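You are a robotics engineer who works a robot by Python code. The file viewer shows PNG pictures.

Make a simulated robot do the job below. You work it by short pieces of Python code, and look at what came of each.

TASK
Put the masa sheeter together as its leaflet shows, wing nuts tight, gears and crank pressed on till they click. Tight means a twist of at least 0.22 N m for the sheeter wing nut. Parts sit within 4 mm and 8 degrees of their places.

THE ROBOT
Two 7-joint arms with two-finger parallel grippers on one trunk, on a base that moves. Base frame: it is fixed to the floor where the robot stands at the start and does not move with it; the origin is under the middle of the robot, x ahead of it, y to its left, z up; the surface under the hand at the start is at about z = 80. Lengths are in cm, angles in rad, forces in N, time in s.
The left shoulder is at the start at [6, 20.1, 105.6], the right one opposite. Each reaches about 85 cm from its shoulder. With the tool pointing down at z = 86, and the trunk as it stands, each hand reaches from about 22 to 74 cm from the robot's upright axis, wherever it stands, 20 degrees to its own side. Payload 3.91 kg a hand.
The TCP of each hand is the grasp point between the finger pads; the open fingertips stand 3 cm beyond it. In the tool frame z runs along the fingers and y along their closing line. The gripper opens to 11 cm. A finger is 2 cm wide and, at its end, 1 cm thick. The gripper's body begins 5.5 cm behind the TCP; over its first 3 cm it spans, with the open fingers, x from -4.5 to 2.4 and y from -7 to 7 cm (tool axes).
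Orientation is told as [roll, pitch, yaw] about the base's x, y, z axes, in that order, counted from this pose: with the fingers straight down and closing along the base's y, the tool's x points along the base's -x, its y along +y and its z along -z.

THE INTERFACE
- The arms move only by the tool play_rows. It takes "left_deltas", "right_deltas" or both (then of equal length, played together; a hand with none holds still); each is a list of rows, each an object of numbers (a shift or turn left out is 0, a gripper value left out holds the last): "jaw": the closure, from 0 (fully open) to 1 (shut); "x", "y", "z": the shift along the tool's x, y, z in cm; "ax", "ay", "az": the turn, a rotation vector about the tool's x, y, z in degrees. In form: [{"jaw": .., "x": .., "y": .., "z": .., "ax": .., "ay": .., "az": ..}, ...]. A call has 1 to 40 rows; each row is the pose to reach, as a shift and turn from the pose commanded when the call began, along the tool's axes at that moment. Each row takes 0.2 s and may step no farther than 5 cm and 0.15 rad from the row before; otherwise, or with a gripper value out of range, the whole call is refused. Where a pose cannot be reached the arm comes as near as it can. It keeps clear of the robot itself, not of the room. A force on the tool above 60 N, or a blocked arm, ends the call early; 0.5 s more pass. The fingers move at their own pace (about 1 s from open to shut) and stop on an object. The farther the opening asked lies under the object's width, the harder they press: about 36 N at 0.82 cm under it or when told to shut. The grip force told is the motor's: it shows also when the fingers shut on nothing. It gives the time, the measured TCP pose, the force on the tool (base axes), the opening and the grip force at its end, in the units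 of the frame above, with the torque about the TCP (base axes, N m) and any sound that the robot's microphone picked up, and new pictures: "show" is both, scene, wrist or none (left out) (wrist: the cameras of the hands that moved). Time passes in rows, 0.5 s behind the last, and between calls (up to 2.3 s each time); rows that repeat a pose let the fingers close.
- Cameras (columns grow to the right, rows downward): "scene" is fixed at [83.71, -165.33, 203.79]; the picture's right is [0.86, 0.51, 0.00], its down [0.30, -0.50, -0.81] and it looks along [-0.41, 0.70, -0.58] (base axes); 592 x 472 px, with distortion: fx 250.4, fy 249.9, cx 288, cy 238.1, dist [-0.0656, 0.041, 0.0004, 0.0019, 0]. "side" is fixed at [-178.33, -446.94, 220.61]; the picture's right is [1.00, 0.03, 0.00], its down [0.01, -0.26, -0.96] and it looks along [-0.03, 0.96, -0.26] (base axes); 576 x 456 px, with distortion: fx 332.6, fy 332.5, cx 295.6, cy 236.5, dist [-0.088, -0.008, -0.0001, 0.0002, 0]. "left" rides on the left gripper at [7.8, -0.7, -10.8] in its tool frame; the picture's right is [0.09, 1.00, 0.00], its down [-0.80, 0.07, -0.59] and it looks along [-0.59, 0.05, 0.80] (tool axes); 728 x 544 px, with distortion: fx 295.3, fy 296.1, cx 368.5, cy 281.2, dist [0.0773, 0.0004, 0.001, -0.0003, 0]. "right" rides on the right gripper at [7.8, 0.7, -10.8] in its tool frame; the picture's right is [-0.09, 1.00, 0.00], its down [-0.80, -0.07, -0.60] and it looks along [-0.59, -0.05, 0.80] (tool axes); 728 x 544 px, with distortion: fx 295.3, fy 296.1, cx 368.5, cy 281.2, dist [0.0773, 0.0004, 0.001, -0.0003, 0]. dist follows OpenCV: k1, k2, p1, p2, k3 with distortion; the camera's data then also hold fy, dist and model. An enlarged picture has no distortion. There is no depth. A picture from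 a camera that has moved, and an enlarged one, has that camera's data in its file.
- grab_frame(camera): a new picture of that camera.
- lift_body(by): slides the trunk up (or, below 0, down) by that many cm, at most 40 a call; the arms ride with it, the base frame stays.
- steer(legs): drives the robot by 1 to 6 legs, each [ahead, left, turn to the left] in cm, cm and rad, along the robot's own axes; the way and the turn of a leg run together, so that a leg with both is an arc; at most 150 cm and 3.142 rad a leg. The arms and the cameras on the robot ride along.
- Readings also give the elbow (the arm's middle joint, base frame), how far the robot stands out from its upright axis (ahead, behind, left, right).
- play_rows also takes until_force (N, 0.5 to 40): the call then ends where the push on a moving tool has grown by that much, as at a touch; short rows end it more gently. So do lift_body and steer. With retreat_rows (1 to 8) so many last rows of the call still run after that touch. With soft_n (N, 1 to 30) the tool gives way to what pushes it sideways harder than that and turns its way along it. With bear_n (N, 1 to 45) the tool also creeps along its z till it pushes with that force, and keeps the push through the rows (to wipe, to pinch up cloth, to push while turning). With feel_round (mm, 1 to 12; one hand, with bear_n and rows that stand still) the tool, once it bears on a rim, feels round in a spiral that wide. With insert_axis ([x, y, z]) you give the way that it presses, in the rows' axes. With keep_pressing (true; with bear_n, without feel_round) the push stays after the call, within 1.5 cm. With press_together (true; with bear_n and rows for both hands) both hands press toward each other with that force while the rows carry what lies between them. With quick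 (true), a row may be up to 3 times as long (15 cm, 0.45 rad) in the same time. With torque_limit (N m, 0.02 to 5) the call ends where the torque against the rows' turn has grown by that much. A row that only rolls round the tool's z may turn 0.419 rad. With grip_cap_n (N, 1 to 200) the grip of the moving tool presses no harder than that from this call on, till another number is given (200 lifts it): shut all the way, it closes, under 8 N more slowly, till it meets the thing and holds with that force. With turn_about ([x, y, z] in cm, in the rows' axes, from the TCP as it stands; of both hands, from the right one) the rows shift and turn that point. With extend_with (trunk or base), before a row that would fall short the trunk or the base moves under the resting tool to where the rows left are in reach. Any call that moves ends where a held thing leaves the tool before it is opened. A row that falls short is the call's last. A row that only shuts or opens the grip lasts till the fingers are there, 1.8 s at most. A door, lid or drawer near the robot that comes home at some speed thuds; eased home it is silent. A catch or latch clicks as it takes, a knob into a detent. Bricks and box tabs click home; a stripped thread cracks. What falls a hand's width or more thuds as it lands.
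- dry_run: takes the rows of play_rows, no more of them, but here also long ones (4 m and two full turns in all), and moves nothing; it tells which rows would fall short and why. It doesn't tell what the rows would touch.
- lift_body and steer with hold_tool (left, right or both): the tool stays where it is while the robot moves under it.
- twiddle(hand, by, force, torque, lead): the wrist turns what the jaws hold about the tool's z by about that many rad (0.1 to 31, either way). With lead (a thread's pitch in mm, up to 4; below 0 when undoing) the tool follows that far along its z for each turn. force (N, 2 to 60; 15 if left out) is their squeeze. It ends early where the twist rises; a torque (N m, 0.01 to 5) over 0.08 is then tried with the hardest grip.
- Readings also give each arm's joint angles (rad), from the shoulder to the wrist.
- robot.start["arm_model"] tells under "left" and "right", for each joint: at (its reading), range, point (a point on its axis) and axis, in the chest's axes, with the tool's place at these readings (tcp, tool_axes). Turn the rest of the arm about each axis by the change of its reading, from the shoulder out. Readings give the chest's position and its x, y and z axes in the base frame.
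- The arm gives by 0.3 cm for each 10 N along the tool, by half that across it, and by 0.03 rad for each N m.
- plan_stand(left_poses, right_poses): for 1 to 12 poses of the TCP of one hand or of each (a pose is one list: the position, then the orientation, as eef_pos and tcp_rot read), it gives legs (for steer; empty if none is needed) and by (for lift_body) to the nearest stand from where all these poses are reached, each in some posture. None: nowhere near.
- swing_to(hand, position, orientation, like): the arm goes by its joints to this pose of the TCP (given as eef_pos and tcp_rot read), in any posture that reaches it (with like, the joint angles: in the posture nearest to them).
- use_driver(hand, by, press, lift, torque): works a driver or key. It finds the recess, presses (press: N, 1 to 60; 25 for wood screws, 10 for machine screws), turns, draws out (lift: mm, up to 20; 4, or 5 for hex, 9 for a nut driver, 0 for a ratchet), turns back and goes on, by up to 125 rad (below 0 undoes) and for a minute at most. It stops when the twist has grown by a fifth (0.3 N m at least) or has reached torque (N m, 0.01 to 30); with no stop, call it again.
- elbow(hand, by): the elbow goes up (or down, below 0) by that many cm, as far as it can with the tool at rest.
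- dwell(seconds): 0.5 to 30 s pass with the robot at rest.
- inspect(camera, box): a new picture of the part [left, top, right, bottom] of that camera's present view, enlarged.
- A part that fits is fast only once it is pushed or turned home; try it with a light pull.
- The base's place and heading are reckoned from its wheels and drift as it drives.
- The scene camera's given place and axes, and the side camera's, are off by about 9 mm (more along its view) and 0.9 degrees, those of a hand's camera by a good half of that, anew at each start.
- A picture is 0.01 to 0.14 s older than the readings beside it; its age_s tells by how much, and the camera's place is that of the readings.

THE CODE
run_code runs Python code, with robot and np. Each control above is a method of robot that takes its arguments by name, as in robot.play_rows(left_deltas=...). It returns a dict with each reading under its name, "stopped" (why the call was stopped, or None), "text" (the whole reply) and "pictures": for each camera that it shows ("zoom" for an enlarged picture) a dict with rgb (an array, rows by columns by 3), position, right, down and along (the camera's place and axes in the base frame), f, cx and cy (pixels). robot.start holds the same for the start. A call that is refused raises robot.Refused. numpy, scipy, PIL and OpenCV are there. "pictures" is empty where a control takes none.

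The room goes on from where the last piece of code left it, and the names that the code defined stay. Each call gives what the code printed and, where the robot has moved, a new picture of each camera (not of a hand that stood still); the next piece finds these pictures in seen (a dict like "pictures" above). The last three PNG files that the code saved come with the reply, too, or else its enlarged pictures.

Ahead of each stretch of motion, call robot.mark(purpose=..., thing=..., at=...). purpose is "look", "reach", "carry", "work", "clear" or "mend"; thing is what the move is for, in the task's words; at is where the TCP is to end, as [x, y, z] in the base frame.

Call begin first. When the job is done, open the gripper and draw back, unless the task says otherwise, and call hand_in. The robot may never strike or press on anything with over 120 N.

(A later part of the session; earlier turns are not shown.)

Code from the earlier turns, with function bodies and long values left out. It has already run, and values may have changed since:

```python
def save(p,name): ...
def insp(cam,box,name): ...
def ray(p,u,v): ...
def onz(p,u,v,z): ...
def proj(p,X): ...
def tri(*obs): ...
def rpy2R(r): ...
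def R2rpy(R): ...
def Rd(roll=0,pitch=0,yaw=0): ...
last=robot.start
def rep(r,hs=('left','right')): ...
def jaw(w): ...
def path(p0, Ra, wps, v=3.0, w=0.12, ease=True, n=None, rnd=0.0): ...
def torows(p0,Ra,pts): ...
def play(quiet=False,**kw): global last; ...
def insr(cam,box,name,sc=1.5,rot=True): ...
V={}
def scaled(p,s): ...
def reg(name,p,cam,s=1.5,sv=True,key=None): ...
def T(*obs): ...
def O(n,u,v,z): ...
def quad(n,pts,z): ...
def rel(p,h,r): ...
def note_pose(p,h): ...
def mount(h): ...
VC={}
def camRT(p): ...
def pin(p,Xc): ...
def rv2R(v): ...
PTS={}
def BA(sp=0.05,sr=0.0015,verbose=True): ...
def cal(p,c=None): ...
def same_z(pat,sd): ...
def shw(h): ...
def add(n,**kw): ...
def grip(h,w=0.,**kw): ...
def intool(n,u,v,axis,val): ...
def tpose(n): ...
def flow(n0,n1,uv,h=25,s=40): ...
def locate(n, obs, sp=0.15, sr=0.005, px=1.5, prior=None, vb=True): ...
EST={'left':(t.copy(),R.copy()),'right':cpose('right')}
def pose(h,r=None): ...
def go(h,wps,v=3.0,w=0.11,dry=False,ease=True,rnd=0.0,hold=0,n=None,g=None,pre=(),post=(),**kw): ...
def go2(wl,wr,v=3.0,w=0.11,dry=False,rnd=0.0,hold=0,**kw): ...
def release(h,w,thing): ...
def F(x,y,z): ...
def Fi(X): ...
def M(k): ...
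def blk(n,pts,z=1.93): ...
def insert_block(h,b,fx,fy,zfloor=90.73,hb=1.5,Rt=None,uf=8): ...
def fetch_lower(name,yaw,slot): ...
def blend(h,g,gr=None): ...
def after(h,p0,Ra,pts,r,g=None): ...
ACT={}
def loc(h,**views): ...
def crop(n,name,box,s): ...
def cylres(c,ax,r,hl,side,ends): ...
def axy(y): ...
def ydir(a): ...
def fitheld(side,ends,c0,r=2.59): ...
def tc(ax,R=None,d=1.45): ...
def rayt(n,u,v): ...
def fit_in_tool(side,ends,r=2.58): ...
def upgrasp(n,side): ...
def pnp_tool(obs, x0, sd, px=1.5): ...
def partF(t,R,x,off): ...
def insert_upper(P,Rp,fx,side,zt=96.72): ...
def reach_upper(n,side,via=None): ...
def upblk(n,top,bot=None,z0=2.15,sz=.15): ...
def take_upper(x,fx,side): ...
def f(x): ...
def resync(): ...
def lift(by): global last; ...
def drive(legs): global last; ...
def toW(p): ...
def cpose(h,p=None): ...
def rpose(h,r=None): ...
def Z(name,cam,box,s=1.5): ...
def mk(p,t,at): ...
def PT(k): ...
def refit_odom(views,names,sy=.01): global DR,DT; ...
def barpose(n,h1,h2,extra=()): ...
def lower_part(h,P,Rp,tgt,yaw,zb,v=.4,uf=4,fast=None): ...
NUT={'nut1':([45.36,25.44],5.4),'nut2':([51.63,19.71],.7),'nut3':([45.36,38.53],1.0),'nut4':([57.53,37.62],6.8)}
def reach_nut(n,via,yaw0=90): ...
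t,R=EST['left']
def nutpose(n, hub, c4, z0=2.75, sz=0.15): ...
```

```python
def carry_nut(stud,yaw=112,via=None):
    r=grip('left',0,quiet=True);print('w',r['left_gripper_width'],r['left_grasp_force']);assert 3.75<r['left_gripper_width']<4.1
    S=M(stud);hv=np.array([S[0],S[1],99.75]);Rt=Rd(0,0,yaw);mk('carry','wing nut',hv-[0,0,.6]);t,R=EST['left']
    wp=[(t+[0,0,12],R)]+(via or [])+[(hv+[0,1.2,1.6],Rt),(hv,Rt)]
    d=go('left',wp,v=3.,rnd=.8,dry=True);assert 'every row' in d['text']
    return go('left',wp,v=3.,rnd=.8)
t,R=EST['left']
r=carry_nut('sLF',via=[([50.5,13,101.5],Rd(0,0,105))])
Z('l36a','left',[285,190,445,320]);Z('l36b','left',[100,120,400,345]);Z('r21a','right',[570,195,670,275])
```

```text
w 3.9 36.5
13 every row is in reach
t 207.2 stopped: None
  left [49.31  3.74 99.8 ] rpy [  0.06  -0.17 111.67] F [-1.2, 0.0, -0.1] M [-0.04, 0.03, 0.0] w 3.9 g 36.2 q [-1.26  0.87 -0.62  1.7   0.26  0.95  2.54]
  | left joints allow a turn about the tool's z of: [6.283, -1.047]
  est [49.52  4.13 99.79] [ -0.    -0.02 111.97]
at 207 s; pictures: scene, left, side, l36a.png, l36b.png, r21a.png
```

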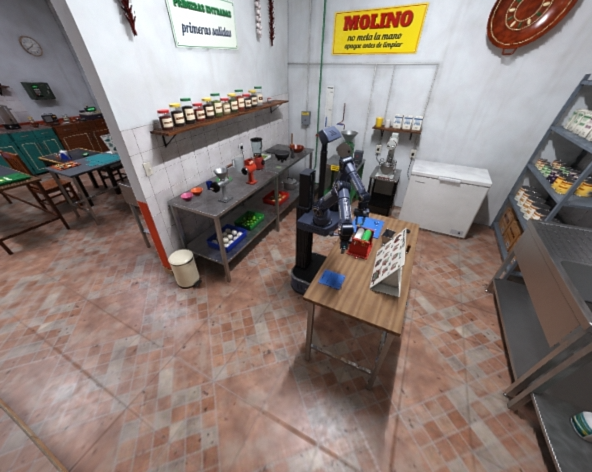

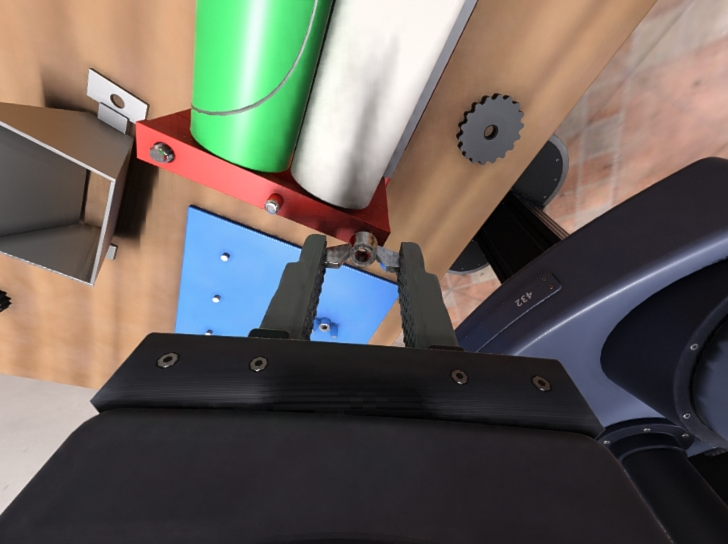

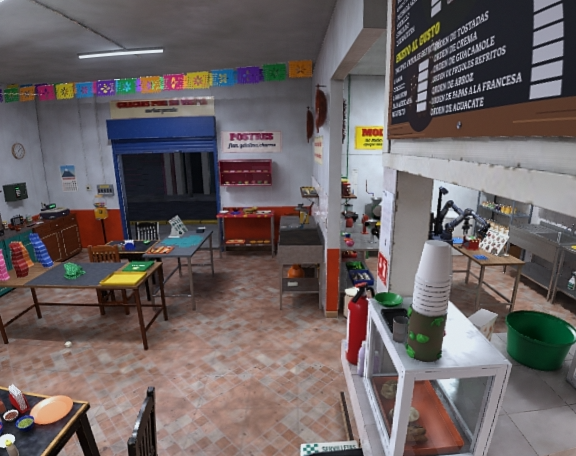

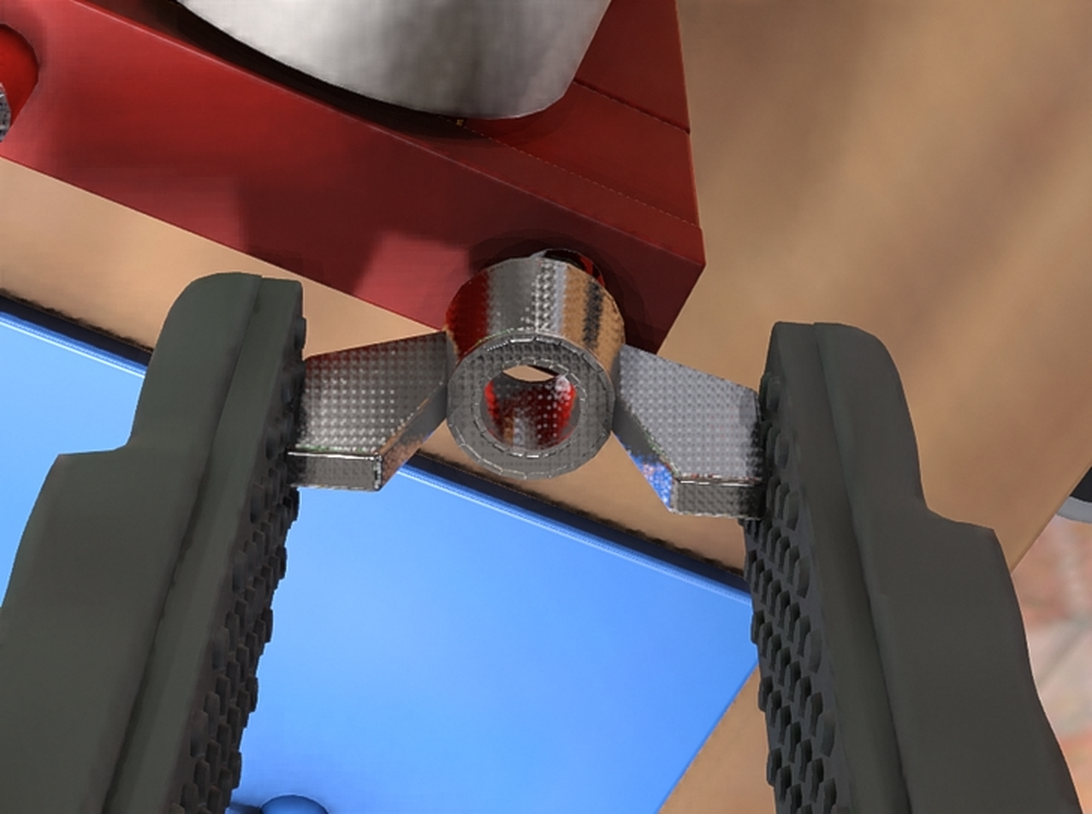

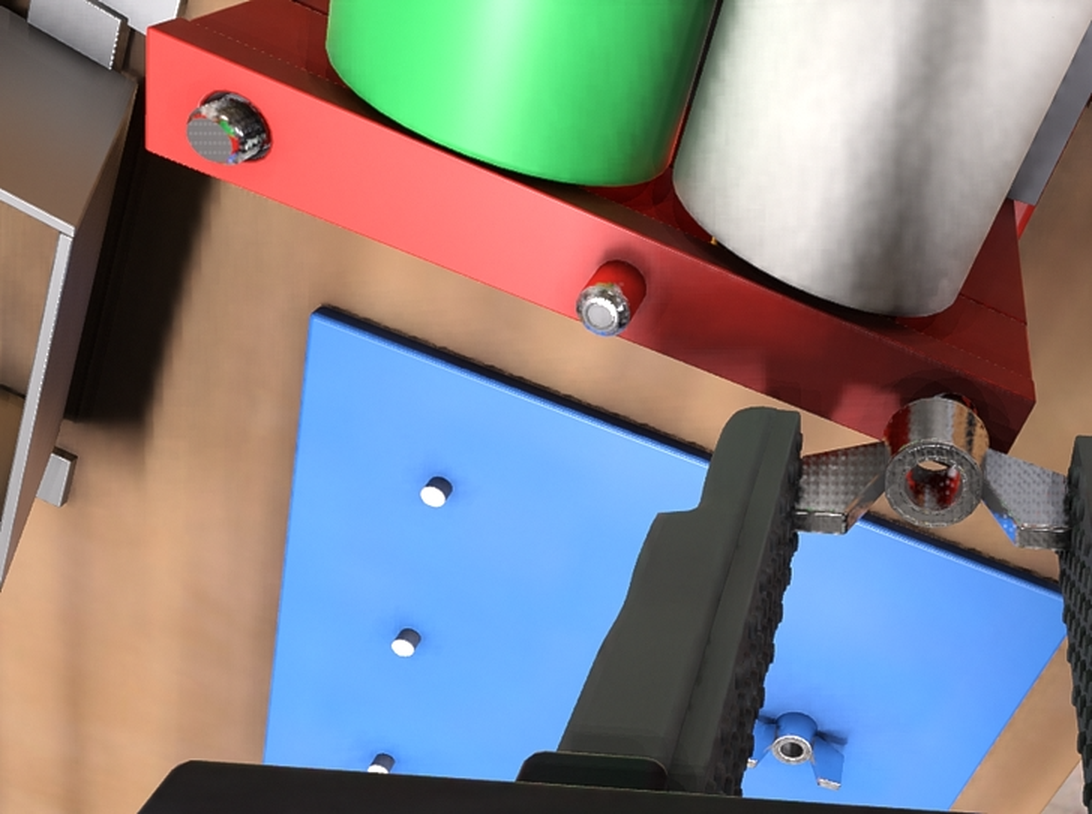

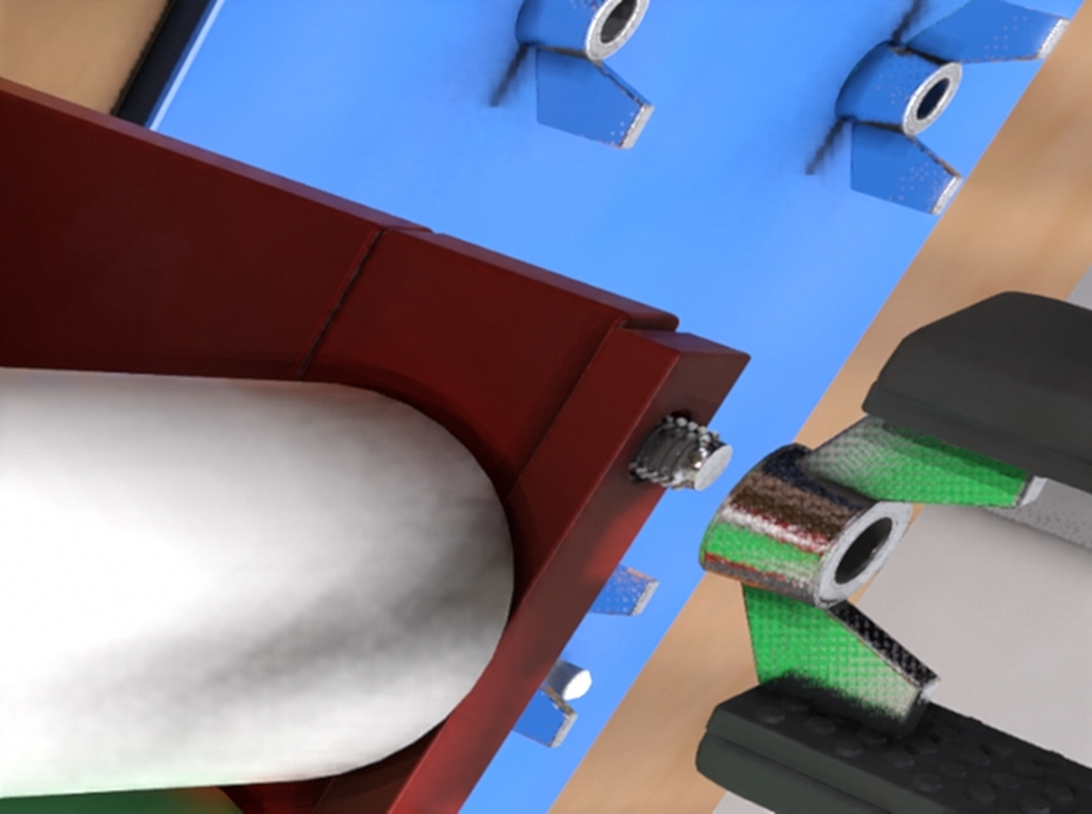

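```python
Z('l36c','left',[70,50,210,180]);Z('l36d','left',[370,80,540,230])
```

```text
at 207 s; pictures: l36c.png, l36d.png
```

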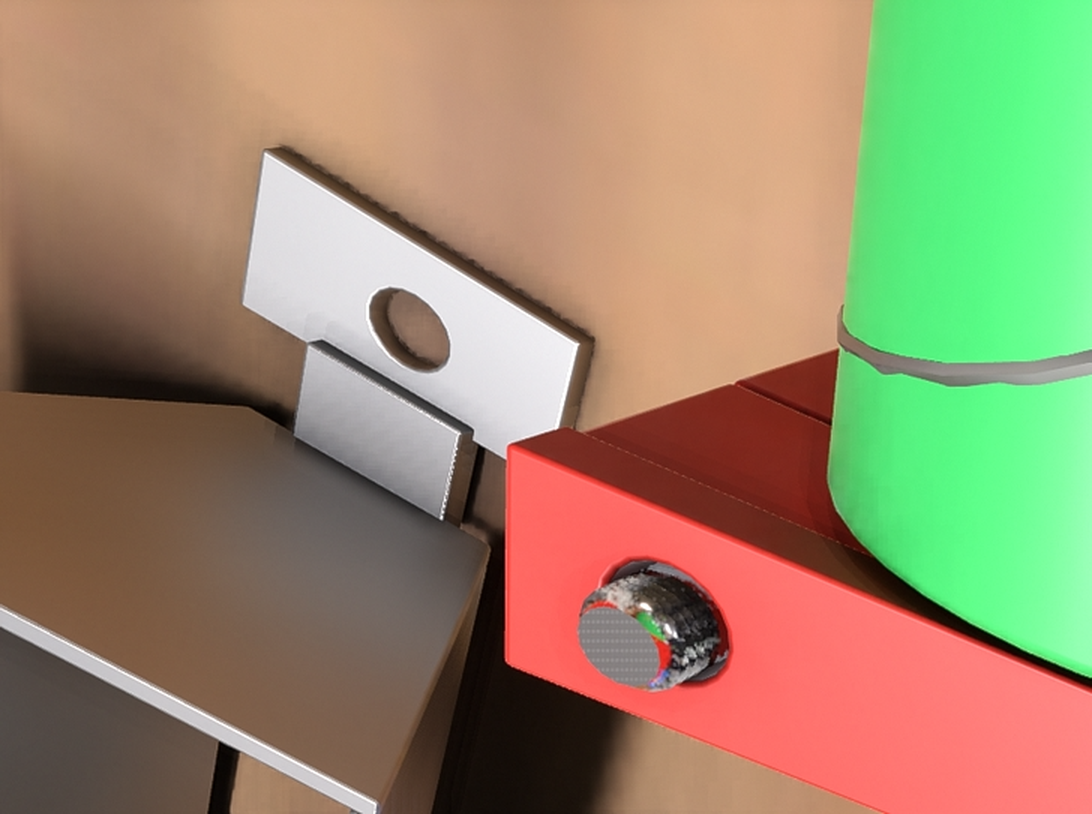

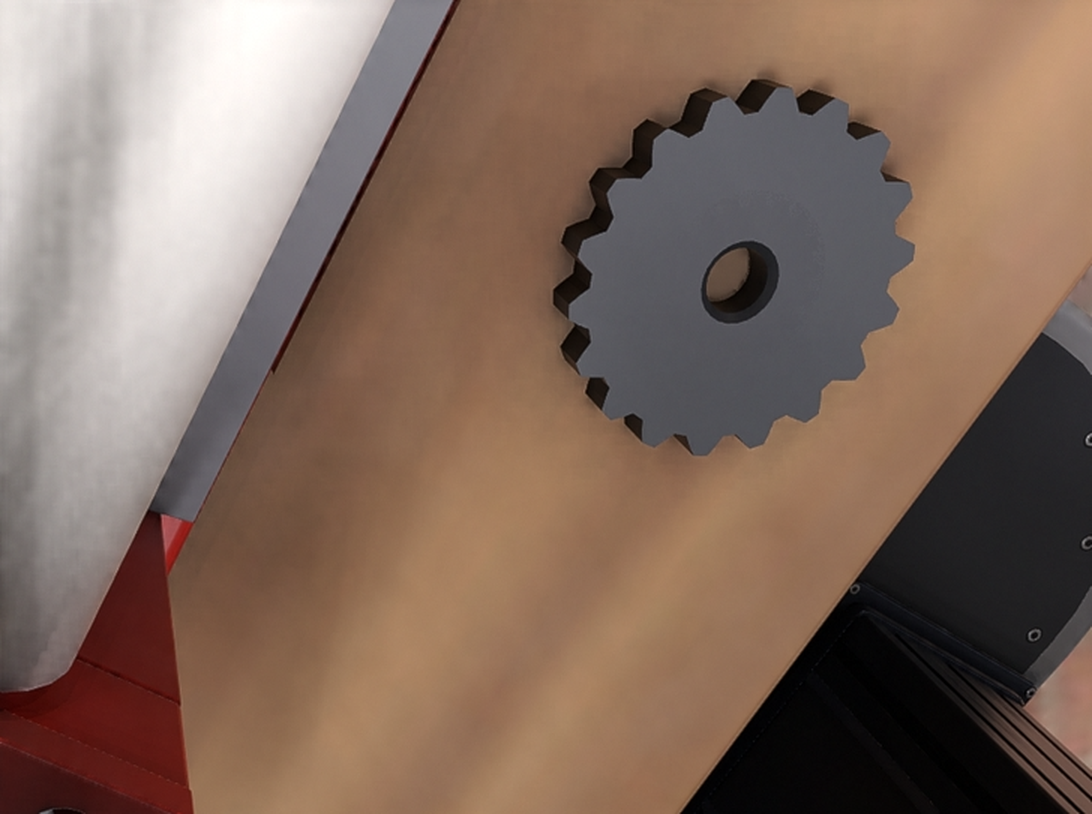

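```python
t,R=loc('left',l36c=dict(sLB=(620,644),hopH1=(410,329)),l36d=dict(gear1=(740,282),chLF=(193,521)),l36b=dict(peg1=(432,495),peg2=(402,646),nut1=(792,748),matFR=(312,315)))
print('bar corners',Fi(O('l36a',705,264,94.53)),Fi(O('l36c',508,447,94.53)),Fi(O('l36c',506,664,94.53)),'pin',Fi(O('l36b',598,315,95.78)))
xn=nutpose('l36a',(530,407),[(288,449),(287,487),(765,481),(759,520)],z0=2.8,sz=.08)
P,Rp=partF(t,R,xn,[0,0,1.2]);print('hub top',Fi(t+R@xn[:3]))
tr,Rr=locate('r21a',[('r21a',M('sLF'),714,468),('r20b',M('sLF'),923,280),('r20b',M('sRF'),420,273),('r20b',M('sLB'),640,713),('r20b',PTS['nut1'],868,18),('r21a',PTS['nut3'],932,98),('r20b',PTS['chLF'],440,14)])
X,e=T(('l36a',530,407),('r21a',865,553));print('hub top by two cameras',Fi(X),e)
print(V['r21a']['key'],V['r20b']['key'])
```

```text
corr [ 0.13 -0.09  0.03] [0.05 0.13 0.09] res px [-0.  -0.5 -0.7  0.1  0.5  0.8 -1.1 -0.3  1.3  0.   1.5 -0.1 -0.2  0.3  0.2  0.3] 
 tool [49.68  4.04 99.85] [  0.03  -0.14 111.92]
 in frame [-5.35  8.35 99.85]
bar corners [-6.81  7.58 94.53] [ 6.78  7.63 94.53] [ 6.78  9.39 94.53] pin [ 0.02  8.47 95.78]
part in tool [-0.15 -0.    3.01] [ 0.1   1.06 -0.85] res [-0.6  3.8 -2.  -1.7 -0.3 -0.2  1.8 -0.4  1.  -0.9]
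part [-5.4   8.48 95.64] rpy [ -0.07   0.92 112.76]
hub top [-5.41  8.5  96.84]
corr [ 0.19 -0.11  0.05] [ 0.03 -0.01  0.  ] res px [-1.3 -0.7  1.   1.  -0.  -0.7 -0.4  3.3  1.4  2.3 -0.5 -2.3  1.1  0.3] 
 tool [ 50.   -36.13 102.89] [25.01  0.07 20.16]
hub top by two cameras [-5.37  8.35 97.04] [0.02 0.02]
('right', (np.float64(43.86), np.float64(-42.41), np.float64(112.96))) ('right', (np.float64(43.84), np.float64(-42.43), np.float64(112.96)))
at 207 s; pictures: none, as the robot has not moved
```

```python
def set_nut(stud,P,zb=94.6,uf=3):
    h='left';t,Rc=EST[h];S=M(stud);d=np.array([S[0]-P[0],S[1]-P[1],0]);p1=t+d+[0,0,-.15];p2=np.array([p1[0],p1[1],t[2]+zb-P[2]])
    pts=[(p1,Rc,None)]+path(p1,Rc,[(p2,Rc)],v=.17,ease=False)
    r=play(left_deltas=torows(t,Rc,pts),until_force=uf,quiet=True)
    z=(cpose(h)[0][2]+rpose(h)[0][2])/2
    EST[h]=(np.array([p1[0],p1[1],z if r['stopped'] else p2[2]]),Rc)
    print('stopped',r['stopped'] and r['stopped'][:30],'tcp z',round(z,2),'nut base z',round(P[2]+z-t[2],2),'F',r[h+'_force'],'M',r[h+'_moment'])
    for l in r['text'].split('\n'):
        if 'sound' in l or 'heard' in l: print(l)
P=t+R@np.array([-.01,0,4.02])
set_nut('sLF',P)
Z('l37a','left',[285,190,445,320]);Z('r22a','right',[570,195,670,275])
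```

```text
stopped stopped in row 6 (left hand):  tcp z 99.13 nut base z 95.11 F [2.1, 1.4, -1.0] M [0.08, -0.01, 0.02]
at 209 s; pictures: scene, left, side, l37a.png, r22a.png
```

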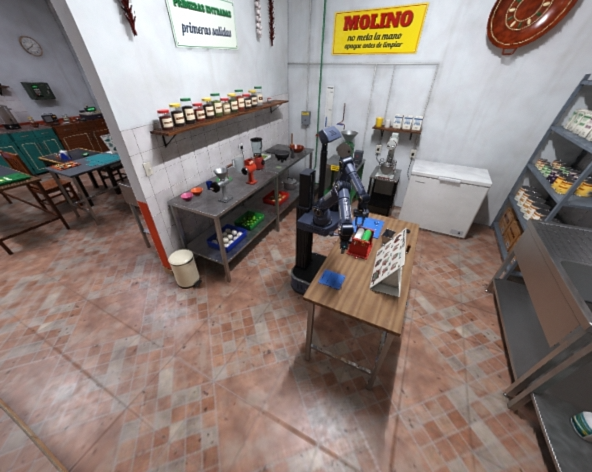

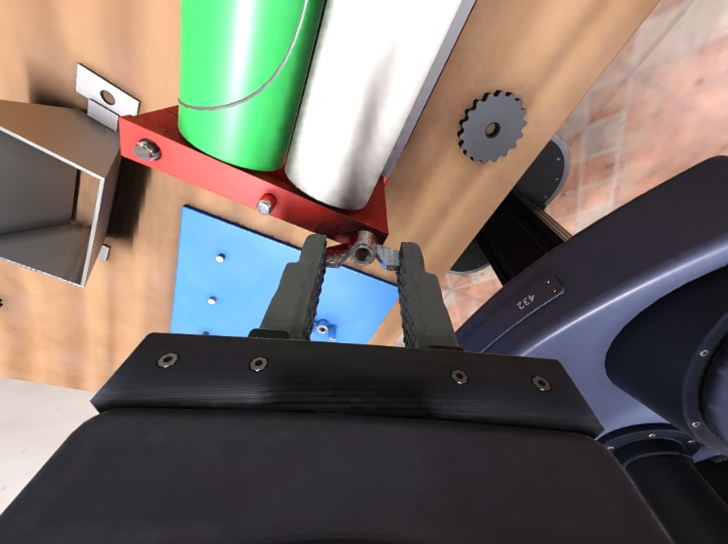

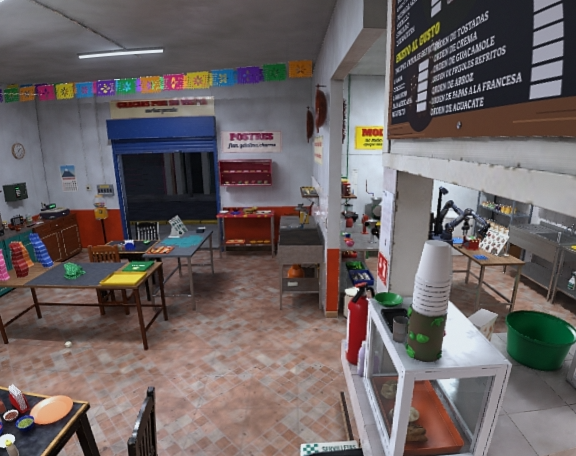

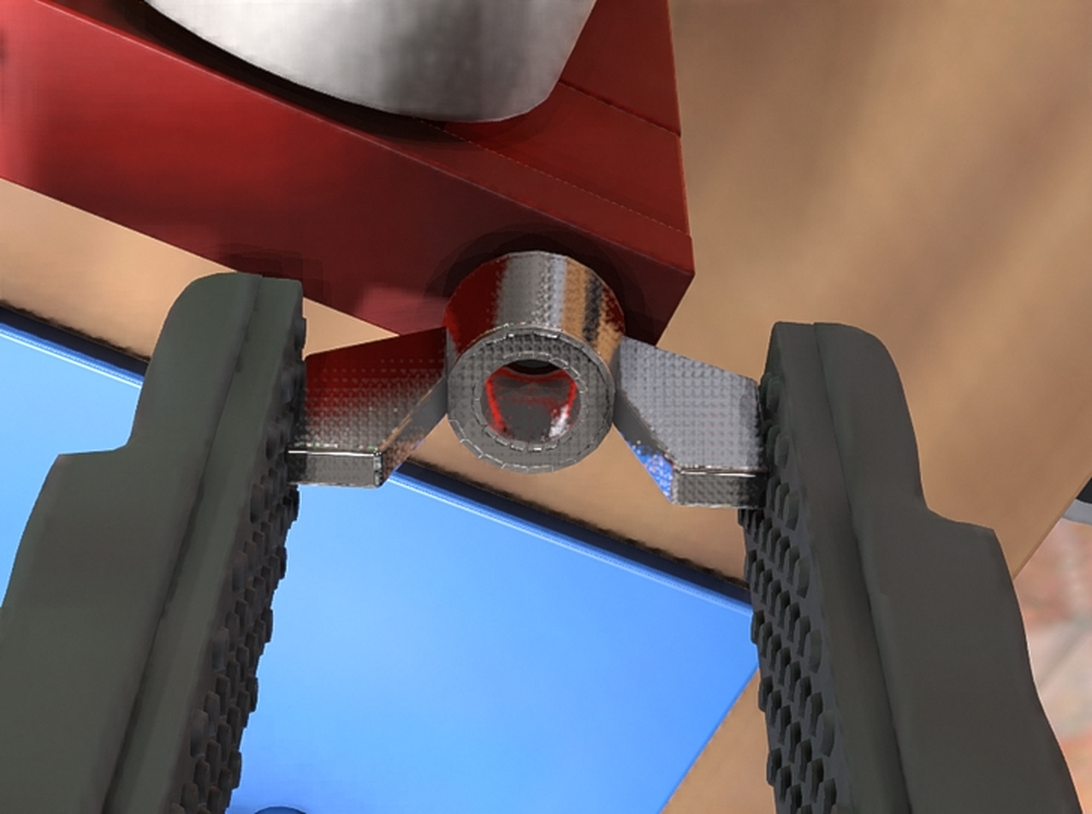

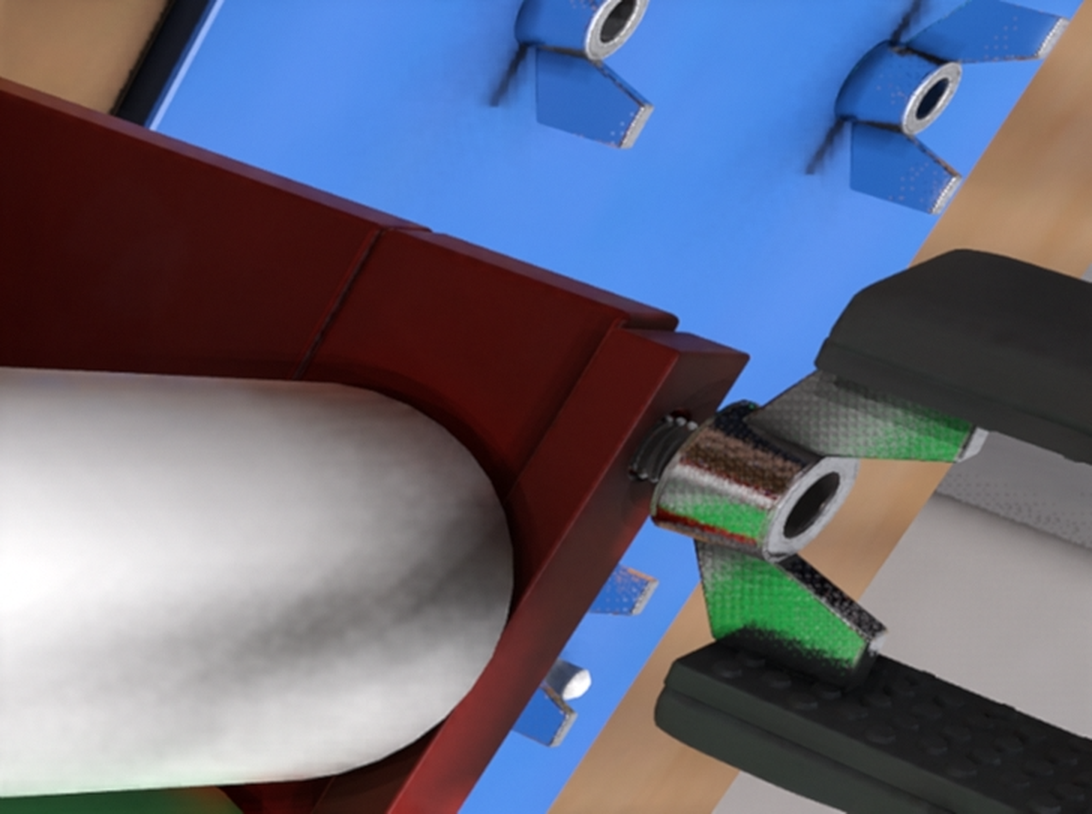

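```python
print(V['r22a']['key']);VC[V['r22a']['key']]=VC[V['r21a']['key']].copy()
S=M('sLF');print(proj(cal('r22a'),[[S[0],S[1],z] for z in(95.7,96.2,96.3,96.4)]))
def spin_rows(ang,step=.38,lead=0.,ecc=(0,0),ease=True,jw=None,z0=0.):
    n=int(np.ceil(abs(ang)/step))+(1 if ease else 0);sp=np.ones(n)
    if ease and n>3: sp[0]=.5;sp[-1]=.5
    a=np.cumsum(sp)/sp.sum()*ang;e=np.array([*ecc,0.]);rows=[]
    for x in a:
        d=e-rv2R([0,0,x])@e;row=dict(x=float(d[0]),y=float(d[1]),z=float(z0+lead*x/(2*np.pi)),az=float(np.degrees(x)))
        if jw is not None: row['jaw']=jaw(jw)
        rows.append(row)
    return rows
print(robot.dry_run(left_deltas=spin_rows(2*np.pi,lead=.125))['text'])
print(last['text'])
```

```text
('right', (np.float64(43.86), np.float64(-42.41), np.float64(112.96)))
[[760.24 485.58]
 [805.51 503.04]
 [814.67 506.57]
 [823.87 510.12]]
every row is in reach
t: 208.9
left_eef_pos: [48.95, 3.84, 99.13]
left_tcp_rot: [0.0, -0.005, 1.949]
left_force: [2.1, 1.4, -1.0]
left_moment: [0.08, -0.01, 0.02]
left_gripper_width: 3.9
left_grasp_force: 36.1
left_joint angles: [-1.257, 0.881, -0.614, 1.712, 0.264, 0.929, 2.539]
left_elbow: [27.94, 17.89, 138.57]
right_eef_pos: [49.44, -36.28, 102.98]
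right_tcp_rot: [0.436, 0.0, 0.347]
right_force: [0.8, 0.2, 0.4]
right_moment: [0.0, -0.01, 0.01]
right_gripper_width: 7.26
right_grasp_force: 0.1
right_joint angles: [0.175, 0.609, -0.983, 1.326, 0.394, 1.578, -1.443]
right_elbow: [38.91, -19.23, 134.48]
left joints allow a turn about the tool's z of: [6.283, -1.047]
trunk travel left (down, up): [-54.1, 4.9]
robot x, y, heading: [14.01, 13.62, -0.005]
stands out: [44.2, 28.7, 28.9, 64.2]
chest position: [14.24, 13.6, 109.68]
chest axes: [[1.0, -0.0029, -0.0018], [0.0029, 1.0, 0.0014], [0.0018, -0.0014, 1.0]]
stopped in row 6 (left hand): the force on the tool changed by as much as was asked; the commanded pose now lies on the row's line, as far along as the tool got
at 209 s; pictures: scene, side
```

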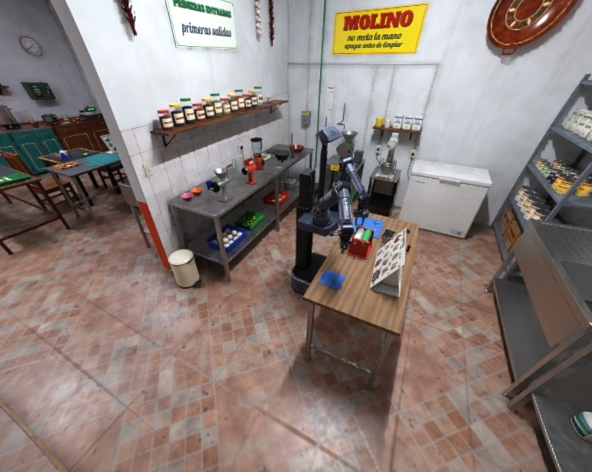

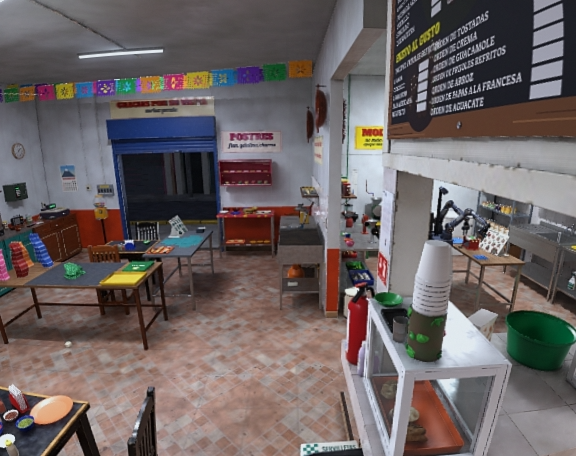

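```python
import inspect as _i
t,R=EST['left'];print(t,np.degrees(R2rpy(R)));print('stud in tool',R.T@(M('sLF')-t), 'ACT', ACT['left'].T@(M('sLF')-t))
Z('l40a','left',[285,200,445,320]);Z('r40a','right',[570,195,670,275])
print([k for k in V][-12:])
```

```text
[49.41  4.16 99.13] [ -0.    -0.02 111.97]
stud in tool [-0.02  0.    3.97] ACT [-0.01  0.    3.97]
['l34b', 'r20b', 'l35a', 'l36a', 'l36b', 'r21a', 'l36c', 'l36d', 'l37a', 'r22a', 'l40a', 'r40a']
at 209 s; pictures: l40a.png, r40a.png
```

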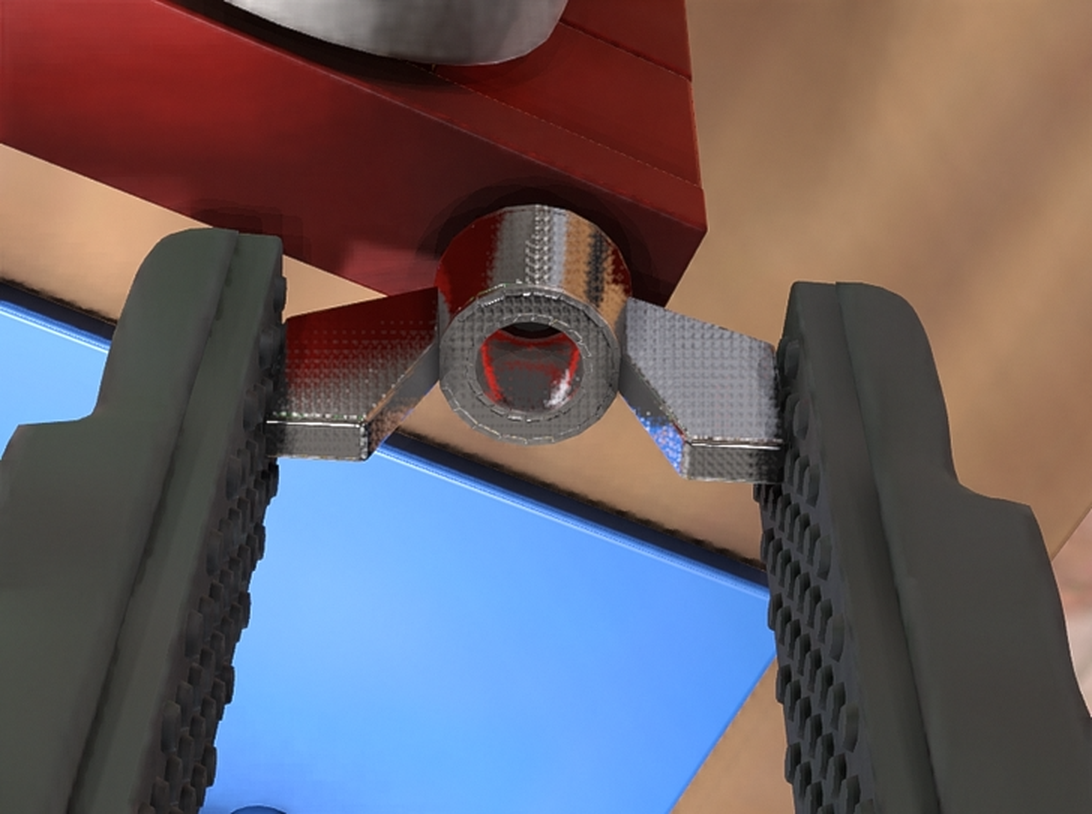

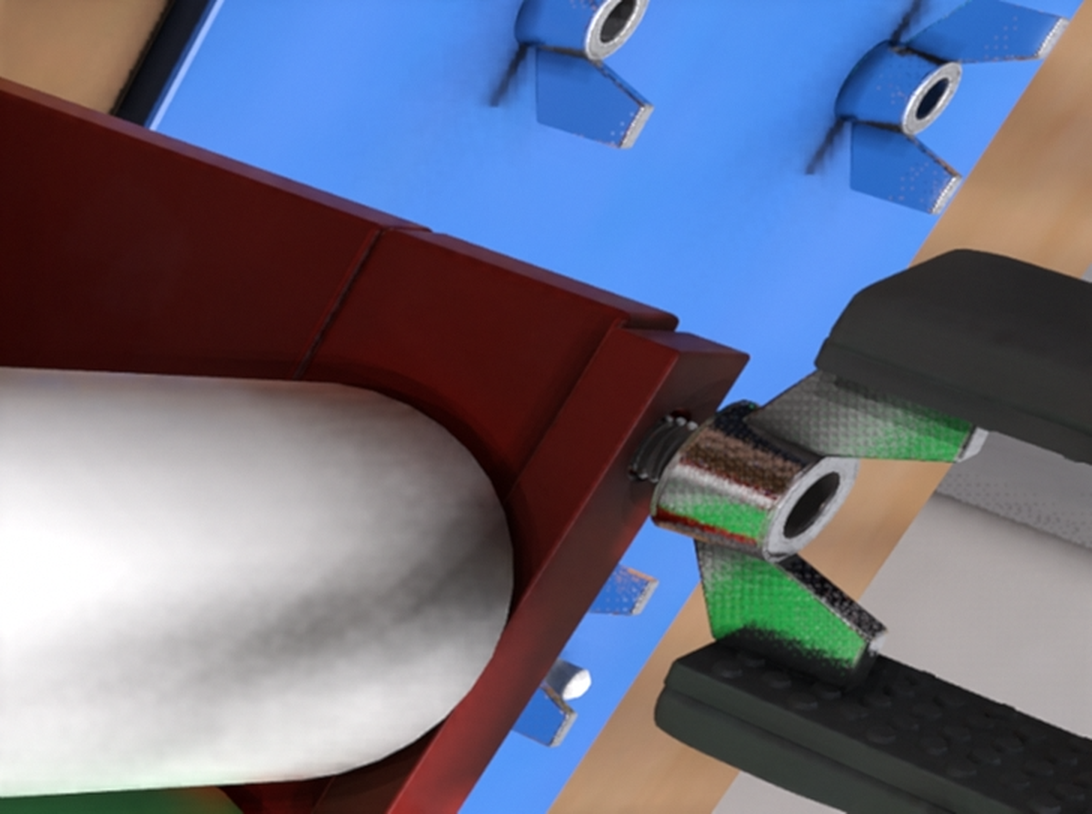

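```python
mk('work','wing nut',EST['left'][0]-[0,0,.55])
def spin(ang,h='left',**kw):
    sk={k:kw.pop(k) for k in list(kw) if k in('step','lead','ecc','ease','jw','z0')}
    r=play(**{h+'_deltas':spin_rows(ang,**sk)},quiet=True,**kw)
    print('t',r['t'],'stop',r['stopped'] and r['stopped'][:90],'| pos',r[h+'_eef_pos'],'yaw',round(np.degrees(r[h+'_tcp_rot'][2]),1),'q7',r[h+'_joint angles'][6],'F',r[h+'_force'],'M',r[h+'_moment'],'w',r[h+'_gripper_width'])
    for l in r['text'].split('\n'):
        k=l.split(':')[0]
        if not (k.startswith('left_') or k.startswith('right_') or k in('t','chest axes','stands out','chest position','robot x, y, heading','trunk travel left (down, up)')): print('  |',l)
    return r
try:
    r=spin(2*np.pi,lead=.125,bear_n=3,torque_limit=.15)
except robot.Refused as e: print('refused',e)
Z('l41a','left',[285,200,445,320]);Z('r41a','right',[570,195,670,275])
```

```text
t 213.1 stop None | pos [49.0, 3.89, 98.92] yaw 112.1 q7 -2.815 F [5.5, 1.0, 0.6] M [0.0, 0.06, 0.06] w 3.9
  | left joints allow a turn about the tool's z of: [0.349, -6.283]
at 213 s; pictures: scene, side, l41a.png, r41a.png
```

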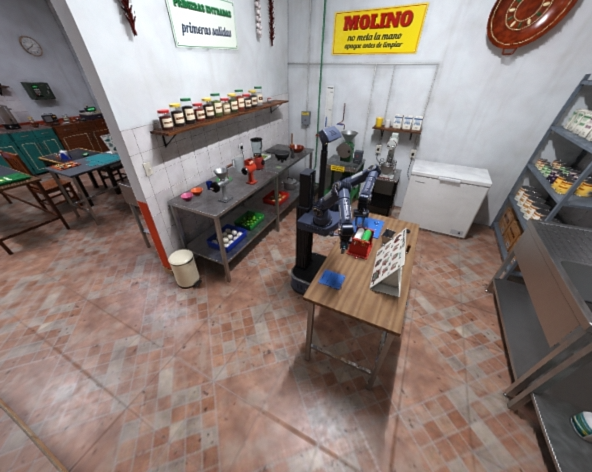

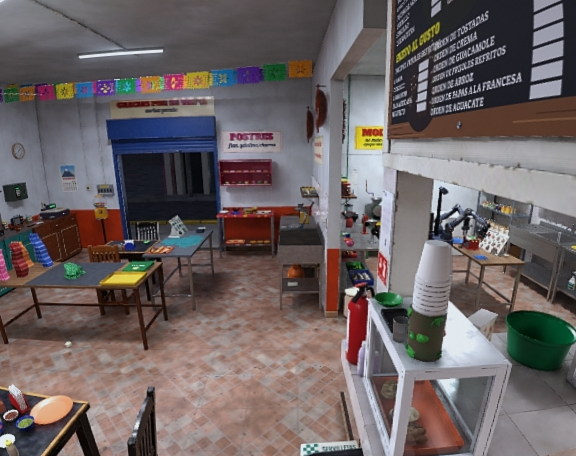

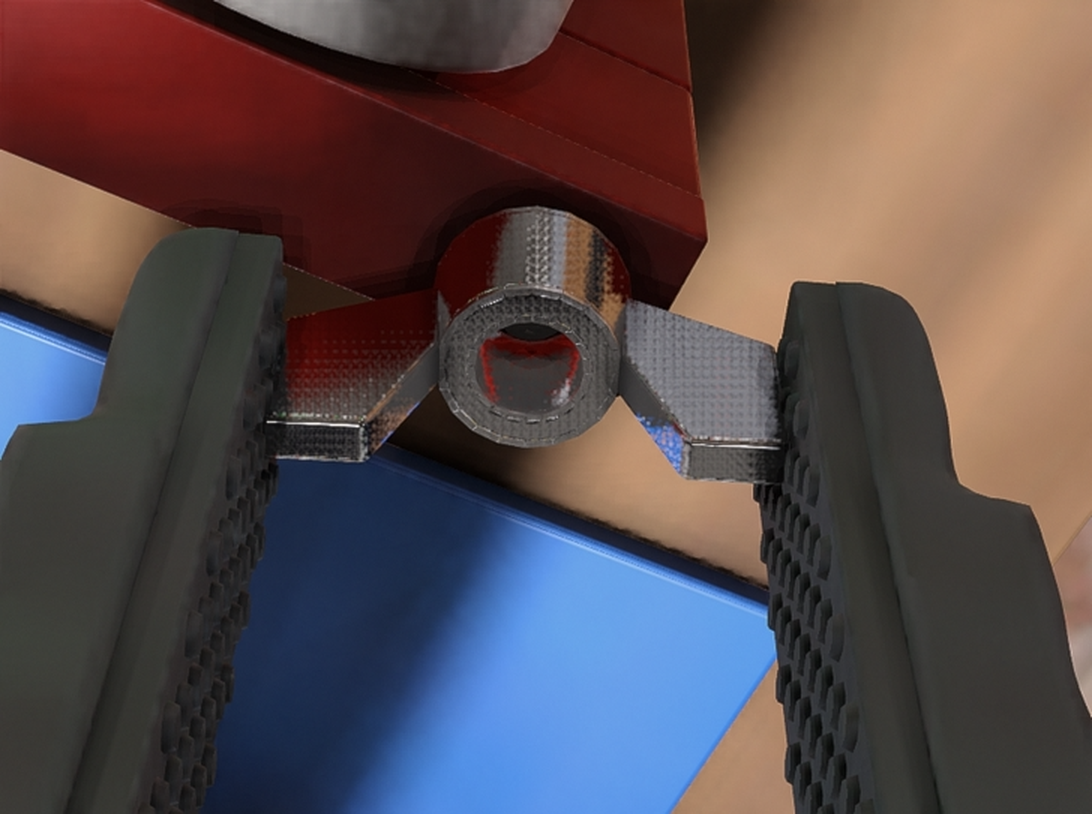

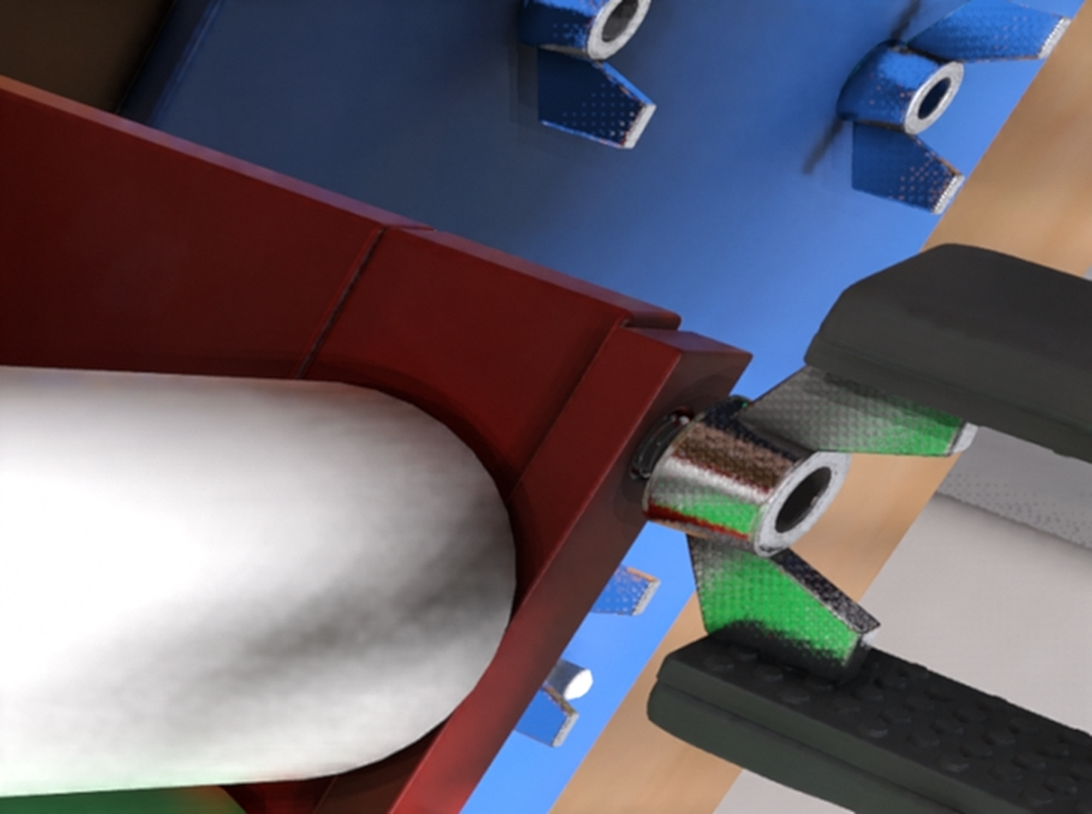

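```python
def hubz(n,u,v,stud,ref=None):
    p=cal(n);S=M(stud);off=np.zeros(2)
    if ref is not None: off=np.array(ref[1])-proj(p,[ref[0]])[0]
    zs=np.arange(94,97.5,.005);uv=proj(p,[[S[0],S[1],z] for z in zs])+off;d=np.linalg.norm(uv-[u,v],axis=1);i=d.argmin();print('z',round(zs[i],3),'miss px',round(d[i],1),'off',off.round(1));return zs[i]
c=F(-6.8,9.39,94.53)
hubz('r40a',811,505,'sLF',(c,(749,356)));hubz('r41a',803,499,'sLF',(c,(752,355)))
```

```text
z 96.285 miss px 1.6 off [-1.9 -2.5]
z 96.16 miss px 0.4 off [  6.1 -18.9]
at 213 s; pictures: none, as the robot has not moved
```

```python
def back(ang=2*np.pi,h='left',dx=0.,dy=0.,dz=0.):
    rows=spin_rows(-ang,step=.41,jw=4.9)
    n=len(rows)
    for i,q in enumerate(rows): q['x']+=dx*(i+1)/n;q['y']+=dy*(i+1)/n;q['z']+=dz*(i+1)/n
    rows=[dict(jaw=jaw(4.9))]+rows+[dict(rows[-1],jaw=jaw(2.8))]
    r=play(**{h+'_deltas':rows},quiet=True)
    print(' back t',r['t'],'stop',r['stopped'],'| pos',r[h+'_eef_pos'],'yaw',round(np.degrees(r[h+'_tcp_rot'][2]),1),'q7',r[h+'_joint angles'][6],'F',r[h+'_force'],'M',r[h+'_moment'],'w',r[h+'_gripper_width'],r[h+'_grasp_force'])
    assert r['stopped'] is None and 3.7<r[h+'_gripper_width']<4.1
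    return r
back();Z('l42a','left',[285,200,445,320])
r=spin(2*np.pi,lead=.125,bear_n=2,torque_limit=.15)
Z('l42b','left',[285,200,445,320]);Z('r42a','right',[570,195,670,275])
```

```text
back t 219.2 stop None | pos [49.0, 3.85, 98.83] yaw 111.9 q7 2.517 F [2.3, 0.6, 0.5] M [0.02, -0.07, 0.02] w 3.9 36.1
t 223.4 stop None | pos [48.93, 3.94, 98.8] yaw 111.9 q7 -2.824 F [3.6, -0.3, 1.5] M [-0.07, 0.0, 0.05] w 3.9
  | left joints allow a turn about the tool's z of: [0.349, -6.283]
at 223 s; pictures: scene, side, l42a.png, l42b.png, r42a.png
```

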